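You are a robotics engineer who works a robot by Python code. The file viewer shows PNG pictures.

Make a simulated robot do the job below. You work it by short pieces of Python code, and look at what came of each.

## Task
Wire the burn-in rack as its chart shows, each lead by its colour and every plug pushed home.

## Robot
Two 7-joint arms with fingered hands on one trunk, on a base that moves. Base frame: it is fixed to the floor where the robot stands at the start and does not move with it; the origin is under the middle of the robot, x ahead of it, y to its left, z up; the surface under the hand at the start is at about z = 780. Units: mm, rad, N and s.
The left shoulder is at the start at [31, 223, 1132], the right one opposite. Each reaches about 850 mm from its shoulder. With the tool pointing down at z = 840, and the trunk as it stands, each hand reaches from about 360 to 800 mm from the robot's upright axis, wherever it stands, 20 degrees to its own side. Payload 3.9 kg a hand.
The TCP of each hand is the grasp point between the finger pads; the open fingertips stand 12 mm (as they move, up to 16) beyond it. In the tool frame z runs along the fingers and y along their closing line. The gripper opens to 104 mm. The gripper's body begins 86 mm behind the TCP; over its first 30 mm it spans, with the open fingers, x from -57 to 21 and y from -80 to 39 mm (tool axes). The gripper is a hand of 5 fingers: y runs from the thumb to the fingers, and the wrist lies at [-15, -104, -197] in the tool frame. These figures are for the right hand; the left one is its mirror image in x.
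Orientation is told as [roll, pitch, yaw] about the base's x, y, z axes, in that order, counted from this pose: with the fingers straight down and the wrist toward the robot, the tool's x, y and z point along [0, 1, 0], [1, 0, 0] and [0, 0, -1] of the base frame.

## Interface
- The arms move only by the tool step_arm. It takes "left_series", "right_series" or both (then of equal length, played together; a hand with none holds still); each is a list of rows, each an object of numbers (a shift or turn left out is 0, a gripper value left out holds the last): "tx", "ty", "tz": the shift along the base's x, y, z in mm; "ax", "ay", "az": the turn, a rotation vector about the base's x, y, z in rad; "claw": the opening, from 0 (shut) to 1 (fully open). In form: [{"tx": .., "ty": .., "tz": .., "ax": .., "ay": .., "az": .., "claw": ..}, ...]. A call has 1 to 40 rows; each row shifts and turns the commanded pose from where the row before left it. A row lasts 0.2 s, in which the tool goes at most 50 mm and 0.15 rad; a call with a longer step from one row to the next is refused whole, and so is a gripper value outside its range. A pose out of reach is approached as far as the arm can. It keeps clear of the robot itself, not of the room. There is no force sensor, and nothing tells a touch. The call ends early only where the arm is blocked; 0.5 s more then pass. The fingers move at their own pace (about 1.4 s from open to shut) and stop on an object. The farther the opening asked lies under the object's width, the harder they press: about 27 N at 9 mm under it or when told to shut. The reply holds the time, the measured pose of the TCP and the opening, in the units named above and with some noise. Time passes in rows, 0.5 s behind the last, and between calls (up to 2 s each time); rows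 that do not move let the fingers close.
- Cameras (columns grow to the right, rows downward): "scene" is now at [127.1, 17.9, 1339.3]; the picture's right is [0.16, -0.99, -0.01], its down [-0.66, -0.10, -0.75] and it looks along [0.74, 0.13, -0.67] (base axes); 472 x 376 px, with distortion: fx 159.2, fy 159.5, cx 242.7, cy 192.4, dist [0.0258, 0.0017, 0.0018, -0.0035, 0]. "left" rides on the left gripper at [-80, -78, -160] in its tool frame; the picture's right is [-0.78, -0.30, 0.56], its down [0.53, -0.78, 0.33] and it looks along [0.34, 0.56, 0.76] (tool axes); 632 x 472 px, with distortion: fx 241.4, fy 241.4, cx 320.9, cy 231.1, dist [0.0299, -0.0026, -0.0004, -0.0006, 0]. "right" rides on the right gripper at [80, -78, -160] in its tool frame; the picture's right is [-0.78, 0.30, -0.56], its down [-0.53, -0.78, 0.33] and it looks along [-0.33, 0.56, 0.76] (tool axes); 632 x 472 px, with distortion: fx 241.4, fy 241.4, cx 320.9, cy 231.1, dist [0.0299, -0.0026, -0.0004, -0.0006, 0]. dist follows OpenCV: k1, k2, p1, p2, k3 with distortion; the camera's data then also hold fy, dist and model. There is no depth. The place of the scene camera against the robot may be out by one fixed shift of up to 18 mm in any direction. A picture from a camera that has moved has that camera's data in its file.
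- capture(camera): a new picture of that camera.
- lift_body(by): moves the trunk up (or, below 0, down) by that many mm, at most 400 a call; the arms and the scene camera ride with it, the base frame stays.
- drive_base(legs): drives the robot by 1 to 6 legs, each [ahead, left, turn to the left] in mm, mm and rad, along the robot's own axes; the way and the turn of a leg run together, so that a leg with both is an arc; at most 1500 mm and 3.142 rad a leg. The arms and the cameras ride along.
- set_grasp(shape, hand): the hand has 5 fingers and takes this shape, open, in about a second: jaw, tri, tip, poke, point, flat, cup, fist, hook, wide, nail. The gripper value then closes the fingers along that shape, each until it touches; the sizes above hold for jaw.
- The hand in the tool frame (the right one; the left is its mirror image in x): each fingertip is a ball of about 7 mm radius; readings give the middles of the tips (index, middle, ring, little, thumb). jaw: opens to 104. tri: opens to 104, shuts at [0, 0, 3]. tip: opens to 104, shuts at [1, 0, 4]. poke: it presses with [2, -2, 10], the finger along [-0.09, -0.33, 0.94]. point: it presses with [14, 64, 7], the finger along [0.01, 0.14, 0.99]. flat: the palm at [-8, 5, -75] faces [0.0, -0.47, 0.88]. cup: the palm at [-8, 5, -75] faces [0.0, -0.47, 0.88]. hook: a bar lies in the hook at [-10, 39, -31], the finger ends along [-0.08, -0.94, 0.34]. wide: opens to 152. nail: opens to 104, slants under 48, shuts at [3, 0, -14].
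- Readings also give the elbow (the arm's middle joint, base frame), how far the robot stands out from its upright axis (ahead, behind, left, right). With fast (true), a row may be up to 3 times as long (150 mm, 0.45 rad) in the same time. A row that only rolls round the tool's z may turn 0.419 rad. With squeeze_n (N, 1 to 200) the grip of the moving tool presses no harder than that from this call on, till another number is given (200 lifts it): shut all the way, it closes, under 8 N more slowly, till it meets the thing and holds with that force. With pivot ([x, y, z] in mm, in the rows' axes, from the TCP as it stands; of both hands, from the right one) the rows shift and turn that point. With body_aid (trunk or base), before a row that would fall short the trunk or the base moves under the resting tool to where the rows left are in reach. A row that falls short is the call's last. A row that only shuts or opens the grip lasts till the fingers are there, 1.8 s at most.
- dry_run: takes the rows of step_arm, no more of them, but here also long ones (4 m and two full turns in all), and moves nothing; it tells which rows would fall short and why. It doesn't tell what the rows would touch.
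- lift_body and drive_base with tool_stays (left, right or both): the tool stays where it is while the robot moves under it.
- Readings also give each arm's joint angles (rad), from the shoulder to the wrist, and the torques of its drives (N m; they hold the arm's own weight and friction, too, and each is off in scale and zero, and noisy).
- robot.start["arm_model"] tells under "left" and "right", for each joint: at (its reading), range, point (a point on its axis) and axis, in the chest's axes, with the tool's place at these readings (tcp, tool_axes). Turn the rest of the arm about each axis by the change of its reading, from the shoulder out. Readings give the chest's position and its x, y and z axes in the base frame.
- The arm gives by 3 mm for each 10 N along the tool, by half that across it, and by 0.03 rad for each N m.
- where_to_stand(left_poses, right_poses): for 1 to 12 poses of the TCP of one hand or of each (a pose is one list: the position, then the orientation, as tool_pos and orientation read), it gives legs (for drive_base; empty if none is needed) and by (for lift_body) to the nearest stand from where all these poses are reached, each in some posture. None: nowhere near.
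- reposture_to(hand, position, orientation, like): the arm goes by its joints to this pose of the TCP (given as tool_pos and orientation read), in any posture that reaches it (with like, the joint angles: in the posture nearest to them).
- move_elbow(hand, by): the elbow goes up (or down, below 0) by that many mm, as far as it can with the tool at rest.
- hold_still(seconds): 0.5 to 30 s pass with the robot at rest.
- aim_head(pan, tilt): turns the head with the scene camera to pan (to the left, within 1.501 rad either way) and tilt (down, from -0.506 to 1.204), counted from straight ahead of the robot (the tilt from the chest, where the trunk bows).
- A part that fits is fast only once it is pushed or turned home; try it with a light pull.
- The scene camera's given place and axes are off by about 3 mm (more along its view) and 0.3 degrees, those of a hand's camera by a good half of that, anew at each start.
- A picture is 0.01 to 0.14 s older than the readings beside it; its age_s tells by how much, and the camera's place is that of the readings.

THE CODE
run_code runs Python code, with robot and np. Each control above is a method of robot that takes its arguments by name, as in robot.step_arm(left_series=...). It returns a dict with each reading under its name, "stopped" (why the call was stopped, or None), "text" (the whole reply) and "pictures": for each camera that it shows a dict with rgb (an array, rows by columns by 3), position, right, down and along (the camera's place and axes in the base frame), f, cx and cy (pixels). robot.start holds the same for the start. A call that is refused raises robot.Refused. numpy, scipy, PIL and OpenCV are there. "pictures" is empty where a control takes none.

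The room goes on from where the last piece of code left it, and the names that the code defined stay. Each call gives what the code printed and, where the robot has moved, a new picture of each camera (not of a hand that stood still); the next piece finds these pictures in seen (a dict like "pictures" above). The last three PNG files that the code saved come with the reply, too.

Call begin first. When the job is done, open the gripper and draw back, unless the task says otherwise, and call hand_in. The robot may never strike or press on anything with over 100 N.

Request:
begin()

```text
The code runs in /workdir/runs/start0.
clock: 0.0
left_tool_pos: [468.8, 401.5, 1136.5]
left_orientation: [-0.002, 0.0, 0.0]
left_opening: 103.4
left_shape: jaw
left_fingertips: [[-5.3, 57.4, 3.4], [10.5, 59.5, 3.8], [27.7, 60.1, -0.4], [43.2, 56.8, -19.1], [0.3, -58.8, 1.9]]
left_joint angles: [-0.154, 2.025, 0.522, 1.756, 1.801, -1.136, 0.435]
left_joint torques: [6.69, 11.82, 6.75, -4.09, -0.21, 0.78, 0.06]
left_elbow: [80.7, 513.2, 1276.1]
right_tool_pos: [431.9, -66.6, 1115.9]
right_orientation: [0.001, -0.001, 0.002]
right_opening: 103.6
right_shape: jaw
right_fingertips: [[5.7, 58.0, 2.7], [-11.5, 59.0, 4.3], [-27.5, 59.1, 0.3], [-42.1, 57.4, -19.3], [0.0, -59.0, 2.0]]
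right_joint angles: [2.154, 0.56, -1.525, 2.005, -1.686, 1.593, -1.7]
right_joint torques: [12.75, -0.61, 6.2, -3.08, -0.73, -0.14, 0.07]
right_elbow: [281.2, -383.0, 1274.8]
trunk travel left (down, up): [-250.0, 141.0]
robot x, y, heading: [-3.0, 1.9, -0.003]
stands out: [545.0, 394.0, 590.0, 440.0]
chest position: [-9.6, 1.9, 1135.2]
chest axes: [[0.9973, -0.0001, -0.0738], [0.0, 1.0, -0.0013], [0.0738, 0.0013, 0.9973]]
head pan, tilt: [0.161, 0.656]
at 0 s; pictures: scene, right, left
```

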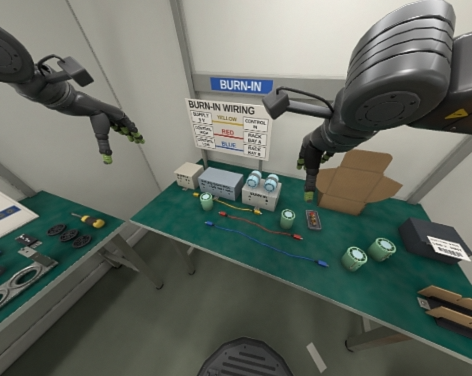

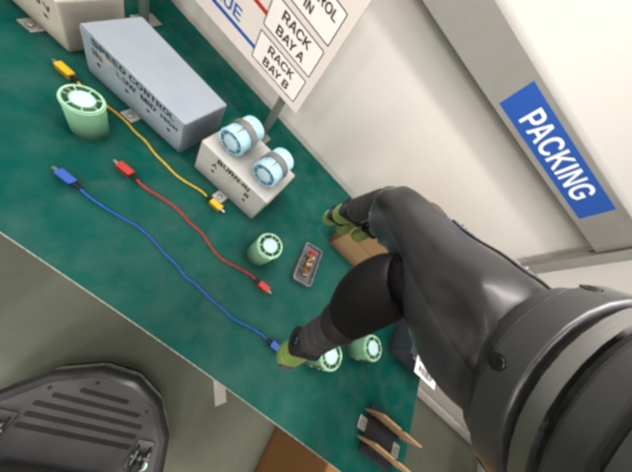

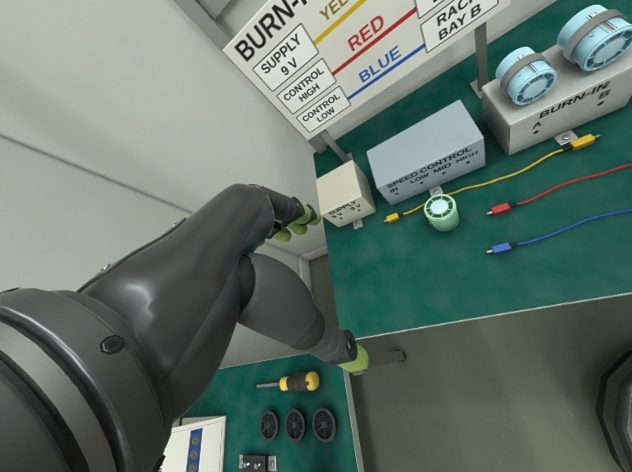

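```python
import cv2, json, os
from PIL import Image
print(robot.start.keys())
for k,p in robot.start['pictures'].items():
    print(k,{a:(b if a!='rgb' else b.shape) for a,b in p.items()})
print(json.dumps(robot.start['arm_model']))
def big(p,name,s=3,box=None):
    im=p['rgb'] if isinstance(p,dict) else p
    if box: im=im[box[1]:box[3],box[0]:box[2]]
    im=cv2.resize(np.ascontiguousarray(im),None,fx=s,fy=s,interpolation=cv2.INTER_CUBIC)
    Image.fromarray(im).save(name)
P0=robot.start['pictures']
big(P0['scene'],'a.png',5,(150,70,370,290))
big(P0['left'],'b.png',3,(220,0,632,290))
big(P0['right'],'c.png',3,(0,0,400,380))
print([m for m in dir(robot) if not m.startswith('_')])
```

```text
dict_keys(['stopped', 'text', 'clock', 'left_tool_pos', 'left_orientation', 'left_opening', 'left_shape', 'left_fingertips', 'left_joint angles', 'left_joint torques', 'left_elbow', 'right_tool_pos', 'right_orientation', 'right_opening', 'right_shape', 'right_fingertips', 'right_joint angles', 'right_joint torques', 'right_elbow', 'trunk travel left (down, up)', 'robot x, y, heading', 'stands out', 'chest position', 'chest axes', 'head pan, tilt', 'pictures', 'arm_model'])
scene {'position': array([ 127.1,   17.9, 1339.3]), 'right': array([ 0.1601, -0.987 , -0.0106]), 'down': array([-0.6585, -0.0988, -0.7461]), 'along': array([ 0.7354,  0.1264, -0.6657]), 'f': 159.2, 'cx': 242.7, 'cy': 192.4, 'fy': 159.5, 'dist': array([ 0.0258,  0.0017,  0.0018, -0.0035,  0.    ]), 'model': 'radial', 'age_s': 0.037, 'rgb': (376, 472, 3)}
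right {'position': array([ 354.9,   15.1, 1274.1]), 'right': array([ 0.2967, -0.7764,  0.5561]), 'down': array([-0.7775, -0.5345, -0.3314]), 'along': array([ 0.5545, -0.334 , -0.7622]), 'f': 241.4, 'cx': 320.9, 'cy': 231.1, 'fy': 241.4, 'dist': array([ 0.0299, -0.0026, -0.0004, -0.0006,  0.    ]), 'model': 'radial', 'age_s': 0.029, 'rgb': (472, 632, 3)}
left {'position': array([ 391.3,  321. , 1296.6]), 'right': array([-0.2953, -0.7768, -0.5562]), 'down': array([-0.7775,  0.5337, -0.3328]), 'along': array([ 0.5554,  0.3341, -0.7616]), 'f': 241.4, 'cx': 320.9, 'cy': 231.1, 'fy': 241.4, 'dist': array([ 0.0299, -0.0026, -0.0004, -0.0006,  0.    ]), 'model': 'radial', 'age_s': 0.033, 'rgb': (472, 632, 3)}
{"left": {"at": [-0.15272, 2.02458, 0.52203, 1.75667, 1.80066, -1.13569, 0.43441], "range": [[-1.15192, 2.96706], [-0.40143, 2.56563], [-2.56563, 2.56563], [0.03491, 2.51327], [-2.86234, 2.86234], [-2.00713, 2.00713], [-3.00197, 3.00197]], "point": [[39.1, 152.1, 0.8], [39.1, 221.6, 0.9], [45.6, 309.9, 43.6], [79.3, 511.5, 149.4], [170.8, 491.4, 181.0], [355.1, 413.0, 227.4], [391.4, 413.1, 186.1]], "axis": [[0.0001, -1.0, -0.0013], [0.9885, 0.0003, -0.1514], [-0.0663, -0.8982, -0.4345], [0.375, 0.3811, -0.8451], [-0.8965, 0.3812, -0.2259], [-0.3152, -0.907, -0.2793], [-0.6602, -0.0018, 0.7511]], "slides": [false, false, false, false, false, false, false], "tcp": [474.1, 398.5, 38.6], "tool_axes": [[-0.0009, 1.0, 0.0016], [0.9972, 0.0008, 0.0752], [0.0752, 0.0017, -0.9972]]}, "right": {"at": [2.15304, 0.56008, -1.52542, 2.00521, -1.68651, 1.59436, -1.69925], "range": [[-1.15192, 2.96706], [-0.40143, 2.56563], [-2.56563, 2.56563], [0.03491, 2.51327], [-2.86234, 2.86234], [-2.00713, 2.00713], [-3.00197, 3.00197]], "point": [[39.1, -155.0, 0.4], [39.1, -224.5, 0.3], [108.6, -276.8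, 46.0], [279.2, -381.8, 159.5], [303.4, -288.4, 180.8], [320.2, -84.6, 202.3], [356.4, -84.5, 160.9]], "axis": [[0.0001, -1.0, -0.0013], [0.5505, 0.0011, -0.8348], [0.7073, -0.5318, 0.4657], [-0.5701, -0.0396, 0.8207], [0.0815, 0.9912, 0.1045], [-0.7462, 0.1302, -0.6529], [0.6586, 0.0014, -0.7525]], "slides": [false, false, false, false, false, false, false], "tcp": [438.8, -69.2, 13.2], "tool_axes": [[0.0006, 1.0, 0.0024], [0.9973, -0.0008, 0.0731], [0.0731, 0.0024, -0.9973]]}}
['Refused', 'start']
at 0 s; pictures: a.png, b.png, c.png
```

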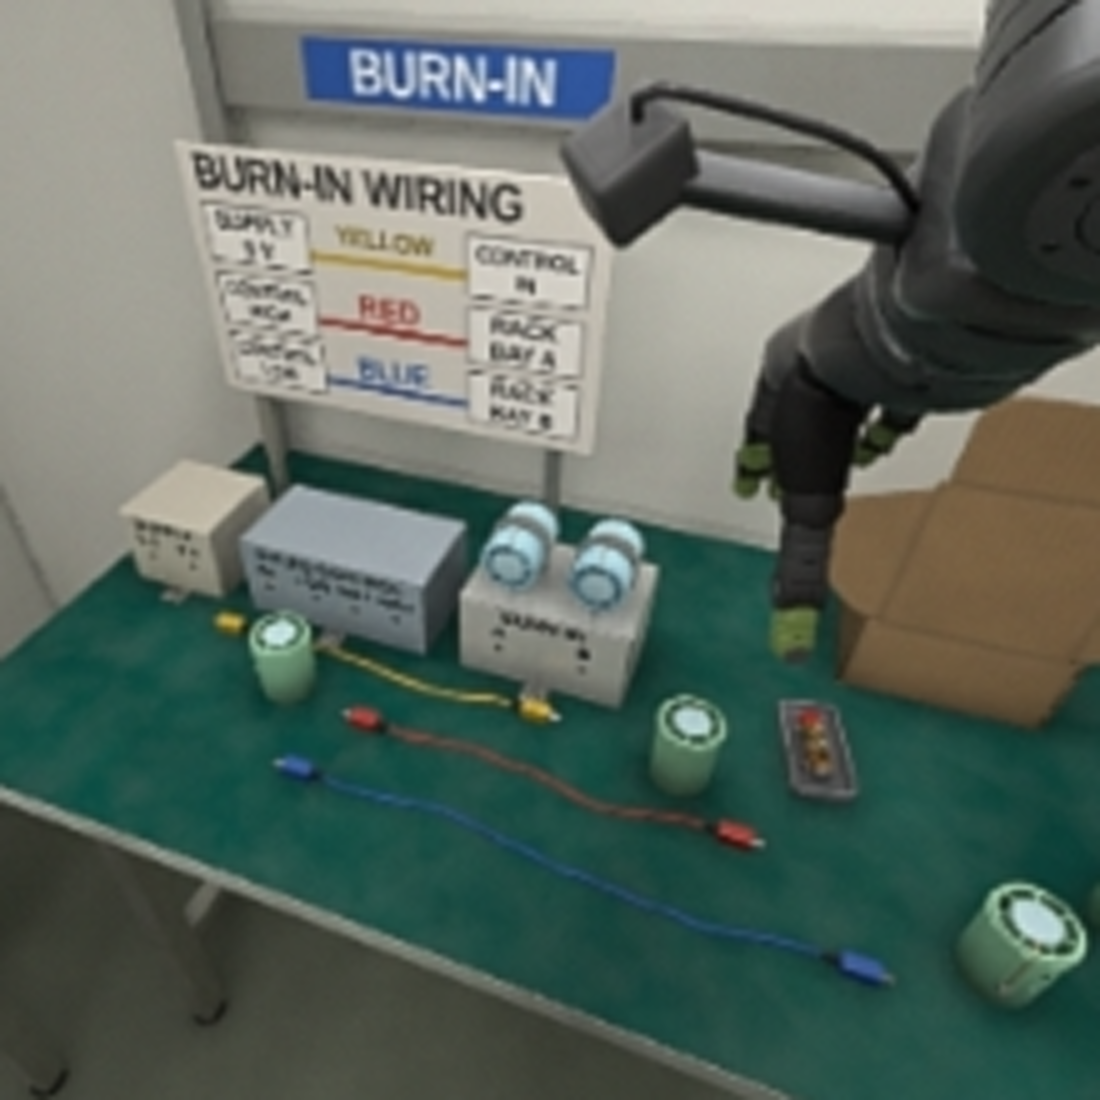

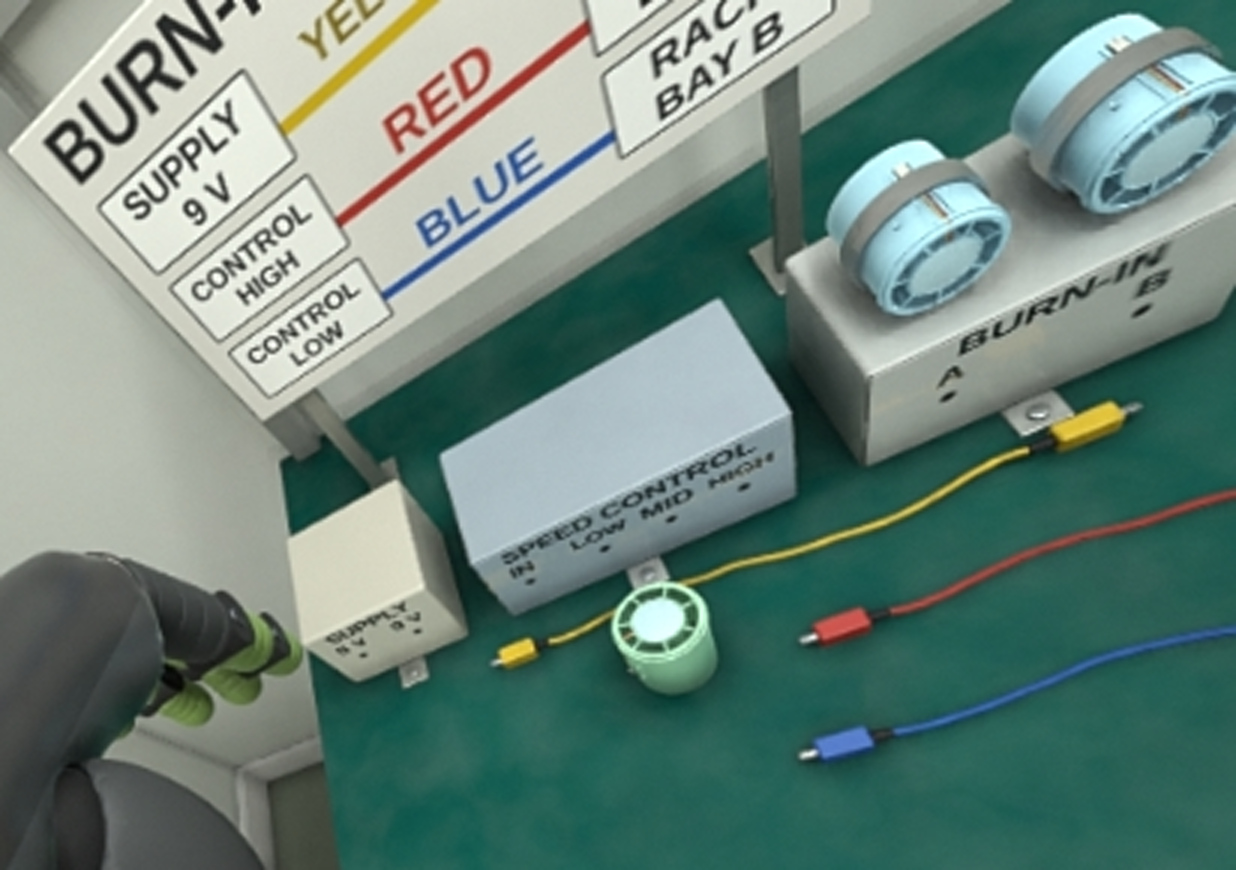

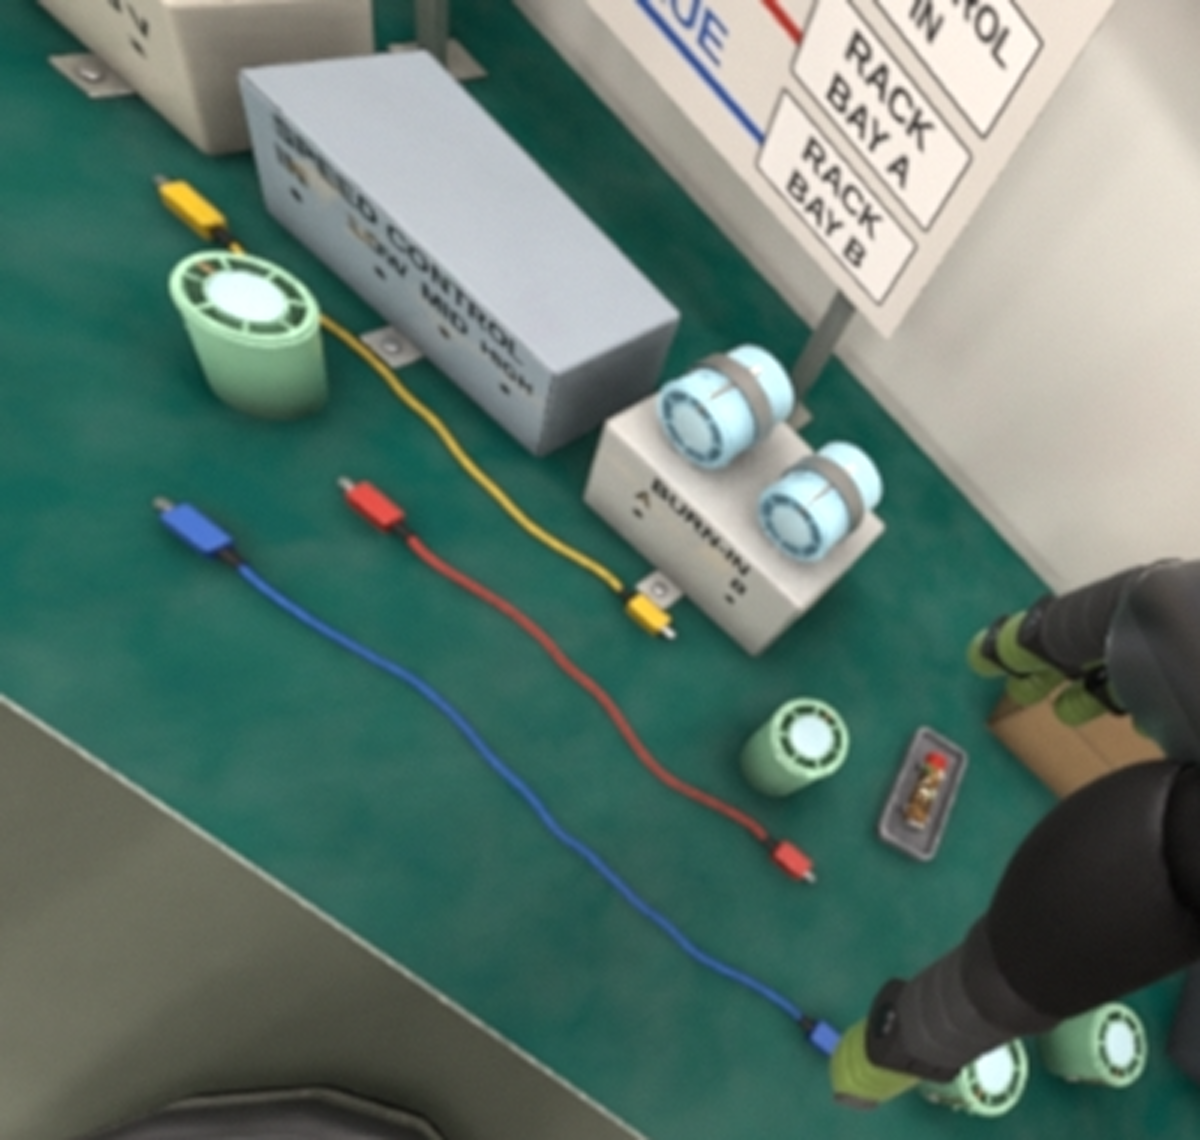

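```python
from scipy.spatial.transform import Rotation as Rot
np.set_printoptions(precision=2,suppress=True,linewidth=150)
def Kd(p):
    return np.array([[p['f'],0,p['cx']],[0,p.get('fy',p['f']),p['cy']],[0,0,1.]]),np.array(p['dist'],float)
def Rc(p): return np.array([p['right'],p['down'],p['along']],float).T
def ray(p,u,v):
    K,d=Kd(p)
    x=cv2.undistortPoints(np.array([[[u,v]]],float),K,d)[0,0]
    r=Rc(p)@np.array([x[0],x[1],1.]); return np.array(p['position'],float),r/np.linalg.norm(r)
def proj(p,X):
    K,d=Kd(p); X=np.atleast_2d(np.array(X,float))
    c=(X-p['position'])@Rc(p)
    return cv2.projectPoints(c,np.zeros(3),np.zeros(3),K,d)[0][:,0].squeeze()
def onz(p,u,v,z):
    o,r=ray(p,u,v); return o+r*(z-o[2])/r[2]
def tri(obs):
    A=np.zeros((3,3));b=np.zeros(3);rs=[]
    for p,u,v in obs:
        o,r=ray(p,u,v);M=np.eye(3)-np.outer(r,r);A+=M;b+=M@o;rs.append((o,M))
    X=np.linalg.solve(A,b)
    return X,np.array([np.linalg.norm(M@(X-o)) for o,M in rs])
L,R,S=P0['left'],P0['right'],P0['scene']
def l(u,v): return (L,220+(u+.5)/3-.5,(v+.5)/3-.5)
def r(u,v): return (R,(u+.5)/3-.5,(v+.5)/3-.5)
def s(u,v): return (S,150+(u+.5)/5-.5,70+(v+.5)/5-.5)
feat={'9V':[l(418,631),r(139,48)],'IN':[l(531,581),r(296,195)],'LOW':[l(605,549),r(380,272)],'MID':[l(671,519),r(444,332)],'HIGH':[l(743,487),r(505,389)],
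'A':[l(948,397),r(638,512)],'B':[l(1141,311),r(730,599)],
'y1':[l(518,653),r(192,207)],'y1tip':[l(492,664),r(156,180)],'y2':[l(1088,425),r(649,613)],'y2tip':[l(1141,407),r(674,636)],
'r1':[l(843,626),r(375,505)],'r1tip':[l(801,641),r(342,482)],'b1':[l(843,744),r(196,528)],'b1tip':[l(800,755),r(157,501)],
'motor1':[l(657,621),r(245,296)],'ctlTR':[l(793,412),r(553,373)],'ctlBR':[l(795,496),r(540,455)],'ctlTL':[l(471,564),r(241,73)],'ctlbackR':[l(720,299),r(679,316)],
'rackBL':[l(867,464),r(585,497)],'rackTL':[l(866,377),r(609,421)],'supBR':[l(467,636),r(212,154)]}
for k,o in feat.items(): print(k,*tri(o))
for k,uv in {'r2':(792,861),'r2tip':(814,880),'b2':(826,1038),'m2':(772,765)}.items(): print(k,onz(*r(*uv),785))
print(tri([r(812,738),s(692,720)]))
print(onz(*s(863,968),785),onz(*s(893,980),785))
print('edge',onz(*r(0,696),780),onz(*r(640,1135),780))
```

```text
9V [726.7  416.52 821.51] [1.13 1.13]
IN [705.23 325.09 823.26] [0.87 0.87]
LOW [693.68 272.81 823.35] [1.32 1.32]
MID [684.27 229.93 823.62] [0.96 0.96]
HIGH [675.09 187.17 823.28] [0.86 0.86]
A [651.22  85.54 825.73] [1.34 1.34]
B [634.39   8.   825.18] [0.98 0.98]
y1 [677.64 362.16 792.82] [1.49 1.49]
y1tip [683.09 383.67 788.69] [0.65 0.65]
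y2 [607.28  45.34 796.11] [1.51 1.51]
y2tip [603.21  24.25 793.13] [2.11 2.11]
r1 [573.91 194.88 795.49] [1.84 1.84]
r1tip [579.15 215.63 790.45] [1. 1.]
b1 [513.44 236.51 795.25] [1.97 1.97]
b1tip [518.4  256.89 791.81] [1.11 1.11]
motor1 [611.88 277.82 850.59] [1.27 1.27]
ctlTR [667.7  158.24 874.98] [0.42 0.42]
ctlBR [670.98 159.23 786.33] [2.04 2.04]
ctlTL [715.4 351.5 868.5] [0.65 0.65]
ctlbackR [772.36 135.83 872.57] [0.42 0.42]
rackBL [660.24 121.56 790.95] [1.5 1.5]
rackTL [664.04 122.03 871.31] [1.47 1.47]
supBR [724.87 390.54 780.75] [2.45 2.45]
r2 [ 509.25 -122.73  785.  ]
r2tip [ 504.78 -142.96  785.  ]
b2 [ 418.08 -194.95  785.  ]
m2 [562.98 -79.01 785.  ]
(array([562.6 , -83.61, 856.37]), array([3.83, 3.83]))
[ 419.06 -207.84  785.  ] [ 413.94 -226.13  785.  ]
edge [413.34 234.66 780.  ] [ 337.72 -113.18  780.  ]
at 0 s; pictures: none, as the robot has not moved
```

```python
import time
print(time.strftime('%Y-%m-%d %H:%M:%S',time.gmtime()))
R0=np.array([[0,1,0],[1,0,0],[0,0,-1.]]).T
def rpy2R(o): return Rot.from_euler('xyz',o).as_matrix()@R0
def R2rpy(Rm): return Rot.from_matrix(Rm@R0.T).as_euler('xyz')
ST=dict(robot.start)
def upd(r):
    global ST
    for k,v in r.items():
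        if k!='pictures': ST[k]=v
    if r.get('stopped'): print('STOPPED',r['stopped'])
    return r
def pose(h,r=None):
    r=r or ST
    return np.array(r[h+'_tool_pos'],float),rpy2R(r[h+'_orientation'])
def show(h):
    print(h,ST[h+'_tool_pos'],ST[h+'_orientation'],'open',ST[h+'_opening'],'q',ST[h+'_joint angles'],'elbow',ST[h+'_elbow'])
for sh in ['tri','tip','nail']:
    r_=upd(robot.set_grasp(shape=sh,hand='right'))
    print(sh,'open',ST['right_opening'],ST['right_fingertips'])
    for c in [0.3,0.14,0.0]:
        r_=upd(robot.step_arm(right_series=[{'claw':c}]))
        print(sh,c,ST['right_opening'],ST['right_fingertips'])
        if c==0.14:
            big(np.hstack([r_['pictures']['right']['rgb'][100:400,200:500],cv2.resize(r_['pictures']['scene']['rgb'][110:210,270:370],(300,300))]),sh+'.png',2)
print(r_['text'])
```

```text
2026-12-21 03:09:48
tri open 101.6 [[8.8, 57.4, 3.2], [-9.2, 58.3, 3.8], [-25.1, -6.4, -51.0], [-36.4, -8.3, -56.2], [0.0, -59.0, 2.0]]
tri 0.3 31.4 [[9.0, 22.8, 4.1], [-9.3, 22.9, 4.3], [-24.2, -7.5, -55.2], [-35.9, -7.8, -62.1], [0.4, -24.0, 3.0]]
tri 0.14 14.5 [[8.1, 11.9, 3.6], [-8.6, 12.5, 3.5], [-25.6, -7.3, -56.3], [-36.2, -7.6, -62.8], [0.0, -11.8, 2.7]]
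Traceback (most recent call last):
  File "code3", line 26, in <module>
    big(np.hstack([r_['pictures']['right']['rgb'][100:400,200:500],cv2.resize(r_['pictures']['scene']['rgb'][110:210,270:370],(300,300))]),sh+'.png',2)
                   ~~~~~~~~~~~~~~^^^^^^^^^
KeyError: 'right'
at 5 s; pictures: scene, right
```

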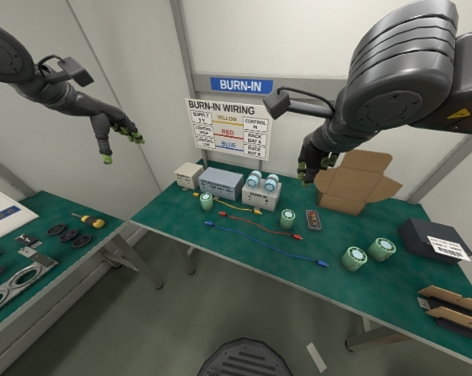

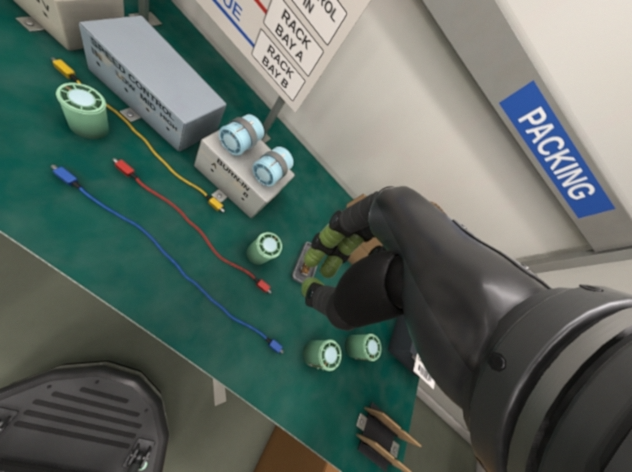

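```python
def cap(c):
    r_=upd(robot.capture(camera=c)); return r_['pictures'][c]
r_=upd(robot.step_arm(right_series=[{'claw':0}])); print(ST['right_opening'],ST['right_fingertips'])
ims=[]
for sh in ['tip','nail','tri']:
    r_=upd(robot.set_grasp(shape=sh,hand='right'))
    print(sh,'open',ST['right_opening'],ST['right_fingertips'])
    for c in [0.3,0.14,0.0]:
        r_=upd(robot.step_arm(right_series=[{'claw':c}]))
        print(sh,c,ST['right_opening'],ST['right_fingertips'])
        if c==0.14:
            ims.append(cap('right')['rgb'][170:370,250:450])
big(np.hstack(ims),'a.png',3)
print(r_['text'])
```

```text
0.0 [[9.5, 1.6, 2.8], [-8.1, 2.1, 3.6], [-24.5, -7.0, -57.2], [-35.8, -7.8, -63.0], [1.0, -2.8, 1.2]]
tip open 96.0 [[0.8, 54.7, 3.6], [-8.8, -5.3, -43.3], [-25.4, -7.8, -57.3], [-35.5, -8.1, -62.2], [-1.0, -53.1, 3.9]]
tip 0.3 28.2 [[0.5, 21.7, 5.0], [-9.3, -4.4, -47.0], [-24.7, -6.6, -55.7], [-35.5, -8.1, -62.2], [0.3, -23.1, 3.2]]
tip 0.14 13.7 [[1.6, 12.2, 4.5], [-9.3, -4.4, -47.0], [-24.7, -6.6, -55.7], [-35.5, -8.1, -62.2], [0.8, -13.7, 3.2]]
tip 0.0 0.2 [[1.9, 5.3, 3.7], [-9.1, -2.0, -50.1], [-25.5, -7.2, -57.6], [-36.4, -8.3, -63.2], [-2.3, -2.5, 2.5]]
nail open 95.9 [[-0.1, 53.2, 4.5], [-8.6, -4.0, -47.7], [-25.5, -7.2, -57.6], [-36.2, -7.5, -63.1], [0.4, -55.0, 2.2]]
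nail 0.3 30.5 [[1.7, 22.6, -13.8], [-8.6, -4.0, -47.7], [-25.5, -6.8, -55.8], [-36.1, -7.9, -61.9], [2.1, -22.8, -15.0]]
nail 0.14 14.3 [[2.7, 12.9, -14.0], [-8.6, -4.0, -47.7], [-25.5, -6.8, -55.8], [-36.1, -7.9, -61.9], [1.9, -14.3, -16.1]]
nail 0.0 0.0 [[4.0, 4.3, -14.0], [-8.6, -4.0, -47.7], [-25.2, -7.0, -56.0], [-36.1, -7.9, -61.9], [2.6, -7.6, -14.4]]
tri open 95.6 [[7.6, 55.4, 4.3], [-9.3, 55.2, 4.6], [-25.2, -7.0, -56.0], [-36.1, -7.9, -61.9], [-0.4, -55.5, 2.6]]
tri 0.3 28.3 [[7.8, 22.3, 3.8], [-8.8, 22.3, 4.7], [-25.7, -7.8, -56.3], [-37.2, -8.0, -62.0], [0.0, -23.2, 2.6]]
tri 0.14 15.5 [[8.2, 12.7, 3.1], [-8.7, 13.6, 4.0], [-25.8, -6.9, -55.3], [-35.7, -8.7, -61.5], [-0.4, -11.9, 1.7]]
tri 0.0 0.0 [[8.8, 5.8, 3.1], [-9.1, 3.4, 4.9], [-25.6, -7.1, -56.5], [-35.2, -7.4, -64.0], [-0.8, -3.5, 3.2]]
clock: 23.1
left_tool_pos: [468.8, 401.5, 1136.2]
left_orientation: [-0.002, 0.0, 0.0]
left_opening: 103.4
left_shape: jaw
left_fingertips: [[-5.3, 57.4, 3.4], [10.5, 59.5, 3.8], [27.7, 60.1, -0.4], [43.2, 56.8, -19.1], [0.3, -58.8, 1.9]]
left_joint angles: [-0.154, 2.025, 0.522, 1.756, 1.801, -1.136, 0.435]
left_joint torques: [6.55, 11.76, 6.85, -4.15, -0.23, 0.8, 0.04]
left_elbow: [80.7, 513.2, 1276.1]
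right_tool_pos: [430.5, -66.6, 1114.6]
right_orientation: [-0.001, -0.001, 0.002]
right_opening: 0.0
right_shape: tri
right_fingertips: [[8.8, 5.8, 3.1], [-9.1, 3.4, 4.9], [-25.6, -7.1, -56.5], [-35.2, -7.4, -64.0], [-0.8, -3.5, 3.2]]
right_joint angles: [2.154, 0.564, -1.524, 2.007, -1.684, 1.595, -1.7]
right_joint torques: [12.69, -0.57, 6.07, -3.06, -0.66, -0.13, 0.07]
right_elbow: [282.6, -380.2, 1273.8]
right joints allow a turn about the tool's z of: [5.411, -1.047]
trunk travel left (down, up): [-250.0, 141.0]
robot x, y, heading: [-3.0, 1.9, -0.003]
stands out: [545.0, 394.0, 590.0, 441.0]
chest position: [-9.7, 1.9, 1135.2]
chest axes: [[0.9973, -0.0001, -0.0738], [0.0, 1.0, -0.0013], [0.0738, 0.0013, 0.9973]]
head pan, tilt: [0.161, 0.656]
at 23 s; pictures: scene, right, a.png
```

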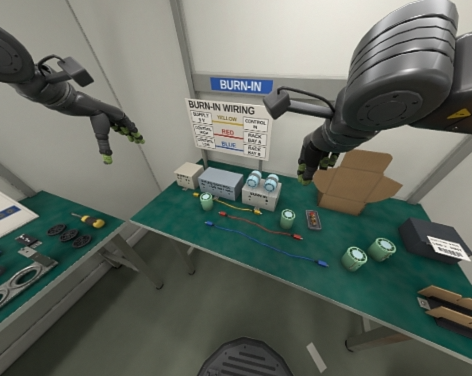

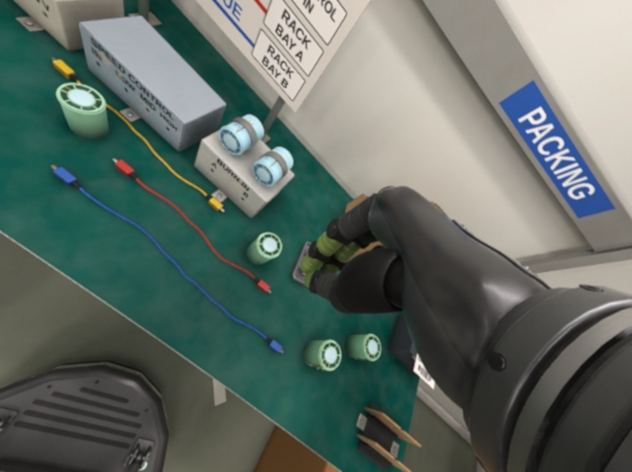

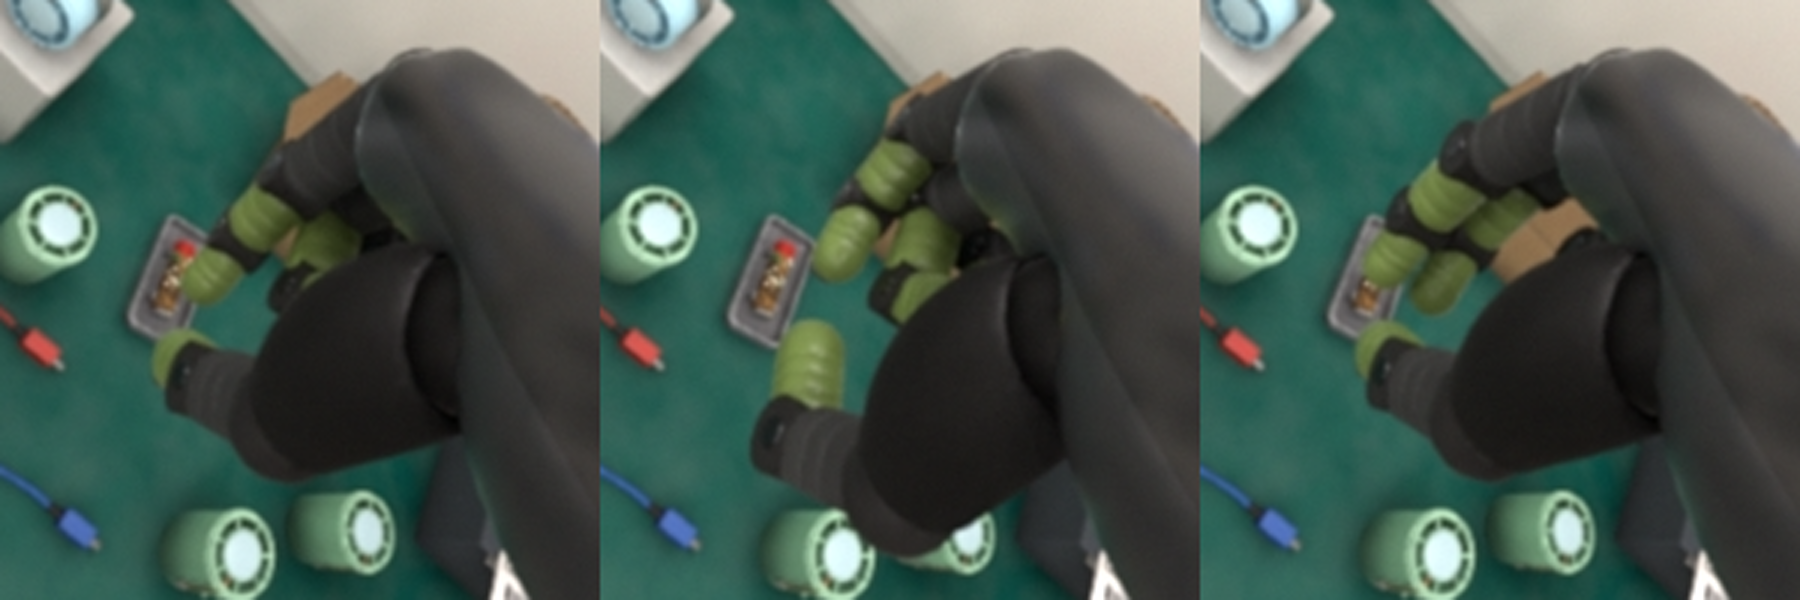

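```python
from scipy.optimize import least_squares
AM=robot.start['arm_model']
def chest(): return np.array(ST['chest position'],float),np.array(ST['chest axes'],float).T
def fk(h,q,ch=None,pts=False):
    m=AM[h]; Rm=np.eye(3); t=np.zeros(3); P=[]
    for i in range(7):
        a=np.array(m['axis'][i]); a=a/np.linalg.norm(a); p=np.array(m['point'][i])
        P.append(Rm@p+t)
        Ri=Rot.from_rotvec(a*(q[i]-m['at'][i])).as_matrix()
        t=Rm@(p-Ri@p)+t; Rm=Rm@Ri
    cp,cR=ch or chest()
    X=cR@(Rm@np.array(m['tcp'])+t)+cp; RR=cR@Rm@np.array(m['tool_axes']).T
    if pts: return X,RR,np.array([cR@p+cp for p in P])
    return X,RR
for h in ['left','right']:
    X,RR,P=fk(h,ST[h+'_joint angles'],pts=True); print(X,R2rpy(RR)); print(P)
def ik(h,X,Rm,q0,ch=None,w=0.02):
    rg=np.array(AM[h]['range']); mid=rg.mean(1); half=(rg[:,1]-rg[:,0])/2
    def f(q):
        x,r_=fk(h,q,ch)
        return np.r_[(x-X)/100,Rot.from_matrix(r_@Rm.T).as_rotvec()*2,w*((q-mid)/half)**3]
    s_=least_squares(f,np.clip(q0,rg[:,0]+1e-3,rg[:,1]-1e-3),bounds=(rg[:,0],rg[:,1]),max_nfev=60)
    e=f(s_.x); return s_.x,np.linalg.norm(e[:3])*100,np.linalg.norm(e[3:6])/2,np.min(np.minimum(s_.x-rg[:,0],rg[:,1]-s_.x))
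def iks(h,X,Rm,n=12,ch=None):
    rg=np.array(AM[h]['range']); out=[]; rs=np.random.RandomState(0)
    for i in range(n):
        q,e1,e2,m=ik(h,X,Rm,rs.uniform(rg[:,0],rg[:,1]),ch)
        if e1<2 and e2<0.02 and not any(np.abs(q-o[0]).max()<0.3 for o in out): out.append((q,m))
    return sorted(out,key=lambda o:-o[1])
TH=-0.222
N=np.array([np.cos(TH),np.sin(TH),0]); V=np.array([-np.sin(TH),np.cos(TH),0]); Z=np.array([0,0,1.])
SO={k:tri(feat[k])[0] for k in ['9V','IN','LOW','MID','HIGH','A','B']}
for k,v in SO.items(): print(k,v@N,v@V)
for h,yaw in [('right',TH-np.pi/2),('left',TH+np.pi/2)]:
  for k in ['9V','LOW','B']:
    X=SO[k]-25*N+4*Z
    print(h,k)
    for q,m in iks(h,X,rpy2R([0,0,yaw]),8): print('   ',q,round(m,2),fk(h,q,pts=True)[2][3])
```

```text
[ 466.02  400.5  1137.78] [0. 0. 0.]
[[  29.35  154.   1132.91]
 [  29.36  223.5  1132.92]
 [  39.06  311.83 1174.94]
 [  80.62  513.52 1277.73]
 [ 174.25  493.5  1302.42]
 [ 361.55  415.23 1334.98]
 [ 394.64  415.29 1291.06]]
[ 428.37  -68.42 1116.66] [ 0.  0. -0.]
[[  29.32 -153.1  1132.91]
 [  29.32 -222.6  1132.91]
 [ 101.78 -275.18 1173.39]
 [ 279.83 -380.85 1274.12]
 [ 305.62 -287.5  1293.7 ]
 [ 324.19  -83.74 1314.09]
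 [ 357.2   -83.66 1270.1 ]]
9V 617.1518406403806 566.3008853452441
IN 616.3414804066325 472.3890361624375
LOW 616.5900297678774 418.8486448854037
MID 616.855843879552 374.9474336276241
HIGH 617.3151271313437 331.2176204369841
A 616.4035439492446 226.83174431090012
B 617.0556919856774 147.48259545862157
right 9V
right LOW
right B
left 9V
left LOW
    [ 1.55  0.21 -1.86  0.6  -2.    1.46 -1.29] 0.54 [ 351.92  271.58 1096.14]
    [ 1.45  0.22 -1.52  0.6   0.82 -1.55  1.79] 0.46 [ 347.82  274.49 1072.16]
    [ 1.19 -0.   -0.24  0.6  -0.43 -1.62  1.43] 0.38 [ 331.66  217.66 1005.29]
    [ 1.26  0.13 -0.78  0.6   0.11 -1.65  1.6 ] 0.36 [ 337.63  252.91 1024.23]
left B
    [ 1.47 -0.4  -1.71  0.23 -2.12  1.66 -1.13] 0.0 [ 318.11   77.3  1078.53]
    [ 1.44 -0.4  -1.53  0.22  0.82 -1.68  1.99] 0.0 [ 317.45   77.12 1075.59]
at 23 s; pictures: none, as the robot has not moved
```

```python
r_=upd(robot.aim_head(pan=0.3,tilt=1.2)); p1=cap('scene')
r_=upd(robot.aim_head(pan=1.2,tilt=1.0)); p2=cap('scene')
big(p1,'a.png',2.5); big(p2,'b.png',2.5)
print('left table',onz(S,130,222,780),onz(S,0,340,780),onz(S,42,191,780))
print('bench',onz(S,131,220,780),onz(S,472,368,780),onz(S,200,160,780))
poses=lambda h,ks,yaw:[list(SO[k]-25*N+4*Z)+[0,0,yaw] for k in ks]
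print(robot.where_to_stand(right_poses=poses('right',['9V','IN','LOW','HIGH','A','B'],TH-np.pi/2))['text'])
print(robot.where_to_stand(left_poses=poses('left',['9V','IN','LOW','HIGH','A','B'],TH+np.pi/2))['text'])
```

```text
left table [483.15 576.35 780.  ] [108.94 635.04 780.  ] [ 604.82 1153.2   780.  ]
bench [493.66 579.54 780.  ] [ 237.13 -487.55  780.  ] [1029.86  465.63  780.  ]
legs: [[300.0, 375.0, 0.0]]
by: -100.0
legs: [[150.0, -75.0, 0.0]]
by: -100.0
at 26 s; pictures: scene, a.png, b.png
```

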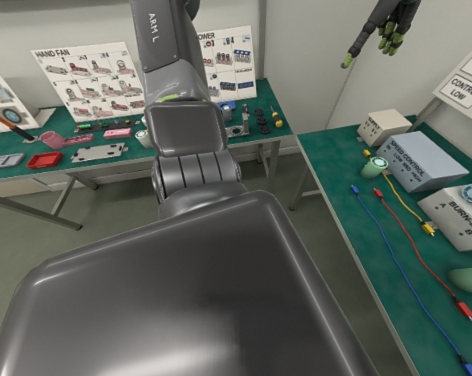

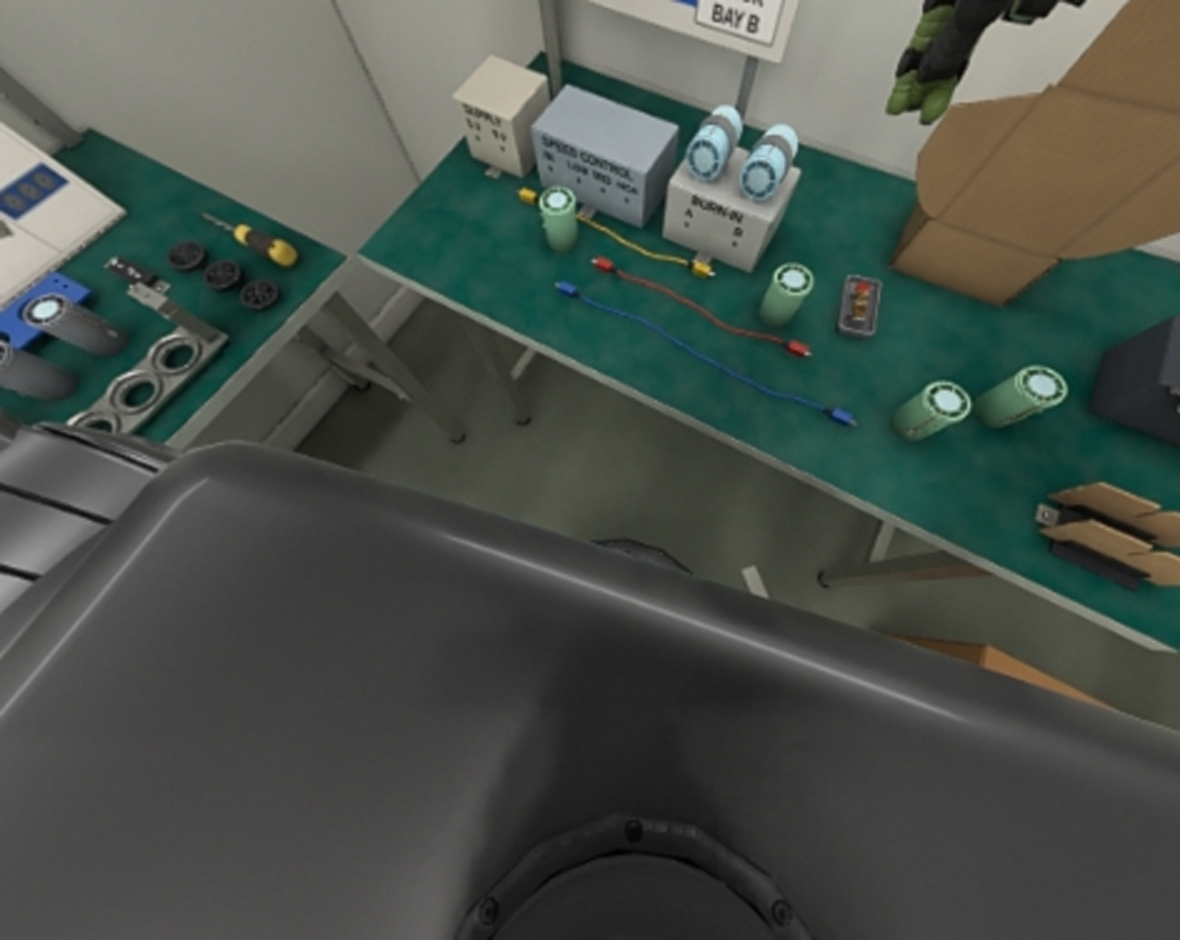

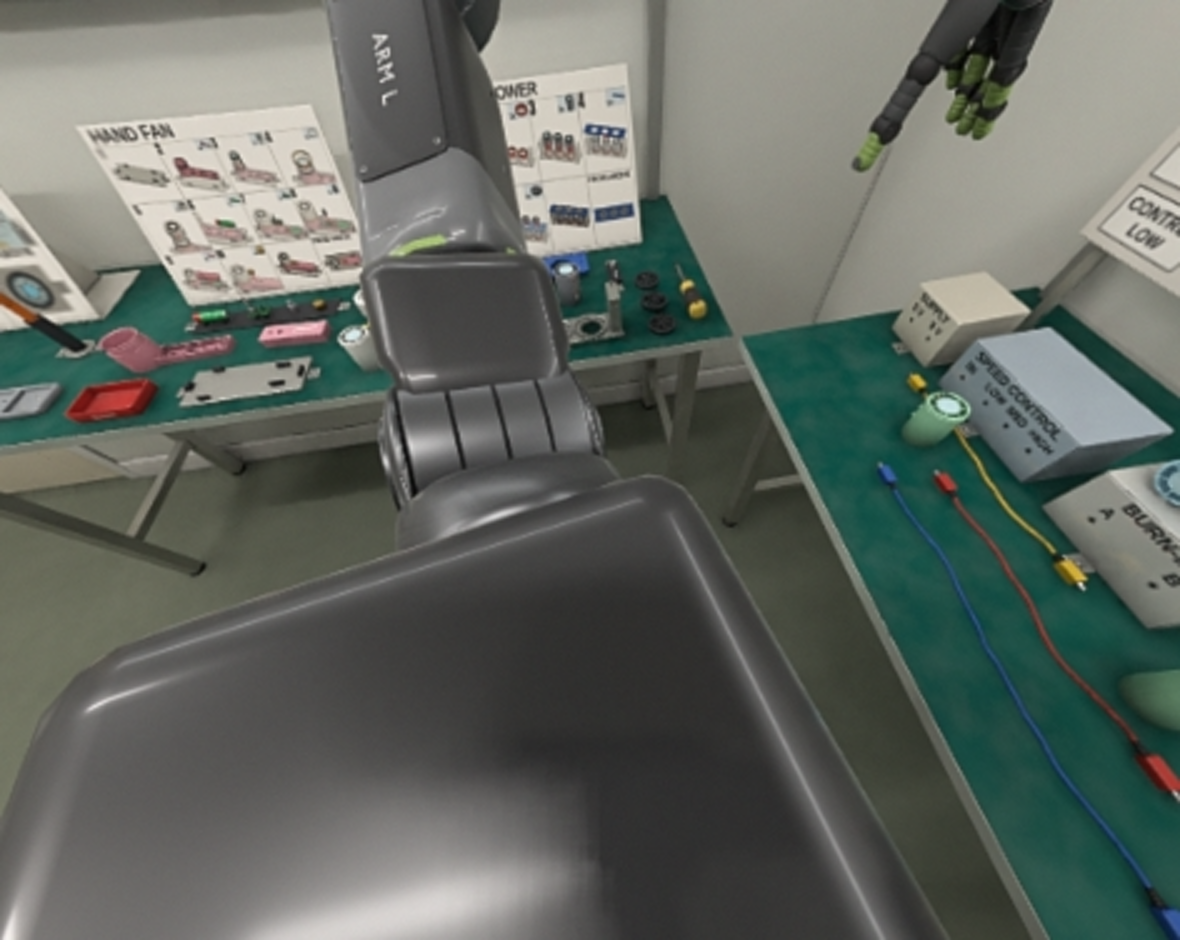

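```python
import matplotlib
matplotlib.use('Agg')
import matplotlib.pyplot as plt
def ortho(p,z,x0,x1,y0,y1,s=1.0):
    xs=np.arange(x1,x0,-s); ys=np.arange(y1,y0,-s)
    XX,YY=np.meshgrid(xs,ys,indexing='ij'); W=np.stack([XX,YY,np.full_like(XX,z)],-1).reshape(-1,3).astype(float)
    return warp(p,W,XX.shape)
def warp(p,W,shape,interp=cv2.INTER_CUBIC):
    c=(W-p['position'])@Rc(p); x=c[:,0]/c[:,2]; y=c[:,1]/c[:,2]; k1,k2,p1,p2,k3=p['dist']
    r2=x*x+y*y; d=1+k1*r2+k2*r2*r2
    u=p['f']*(x*d+2*p1*x*y+p2*(r2+2*x*x))+p['cx']; v=p['fy']*(y*d+p1*(r2+2*y*y)+2*p2*x*y)+p['cy']
    bad=(c[:,2]<=0)|(r2>5); u[bad]=-99
    return cv2.remap(p['rgb'],u.reshape(shape).astype(np.float32),v.reshape(shape).astype(np.float32),interp)
fig,ax=plt.subplots(2,3,figsize=(16,9))
for i,z in enumerate([200,0]):
    for j,p in enumerate([S,R,L]):
        im=ortho(p,z,-200,800,-600,800,2.)
        ax[i,j].imshow(np.clip(im*2.0,0,255).astype(np.uint8),extent=[800,-600,-200,800]); ax[i,j].set_title(f'z={z}'); ax[i,j].grid(alpha=.3)
plt.tight_layout(); plt.savefig('a.png',dpi=90); plt.close()
```

```text
Traceback (most recent call last):
  File "code7", line 2, in <module>
    import matplotlib
ModuleNotFoundError: No module named 'matplotlib'
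at 26 s; pictures: none, as the robot has not moved
```

```python
def warp(p,W,shape,interp=cv2.INTER_CUBIC):
    c=(W-p['position'])@Rc(p); x=c[:,0]/c[:,2]; y=c[:,1]/c[:,2]; k1,k2,p1,p2,k3=p['dist']
    r2=x*x+y*y; d=1+k1*r2+k2*r2*r2
    u=p['f']*(x*d+2*p1*x*y+p2*(r2+2*x*x))+p['cx']; v=p['fy']*(y*d+p1*(r2+2*y*y)+2*p2*x*y)+p['cy']
    bad=(c[:,2]<=0)|(r2>5); u[bad]=-99
    return cv2.remap(np.ascontiguousarray(p['rgb']),u.reshape(shape).astype(np.float32),v.reshape(shape).astype(np.float32),interp)
def ortho(p,z,x0,x1,y0,y1,s=1.0,grid=100,A=np.array([1.,0,0]),B=np.array([0,1.,0]),C=np.array([0,0,1.]),gain=1):
    xs=np.arange(x1,x0,-s); ys=np.arange(y1,y0,-s)
    XX,YY=np.meshgrid(xs,ys,indexing='ij'); W=(XX[...,None]*A+YY[...,None]*B+z*C).reshape(-1,3)
    im=np.clip(warp(p,W,XX.shape)*float(gain),0,255).astype(np.uint8)
    if grid:
        ov=im.copy()
        for x in np.arange(np.ceil(x0/grid)*grid,x1,grid):
            i=int(round((x1-x)/s)); cv2.line(ov,(0,i),(im.shape[1],i),(255,255,255),1); cv2.putText(im,str(int(x)),(2,i-2),0,.4,(255,255,0),1);cv2.putText(ov,str(int(x)),(2,i-2),0,.4,(255,255,0),1)
        for y in np.arange(np.ceil(y0/grid)*grid,y1,grid):
            j=int(round((y1-y)/s)); cv2.line(ov,(j,0),(j,im.shape[0]),(255,255,255),1); cv2.putText(im,str(int(y)),(j+2,10),0,.4,(255,255,0),1);cv2.putText(ov,str(int(y)),(j+2,10),0,.4,(255,255,0),1)
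        im=cv2.addWeighted(im,.75,ov,.25,0)
    return im
rows=[np.hstack([ortho(p,z,-200,800,-500,800,2.,gain=2) for p in [S,R,L]]) for z in [200,0]]
Image.fromarray(np.vstack(rows)).save('a.png')
```

```text
at 26 s; pictures: a.png
```

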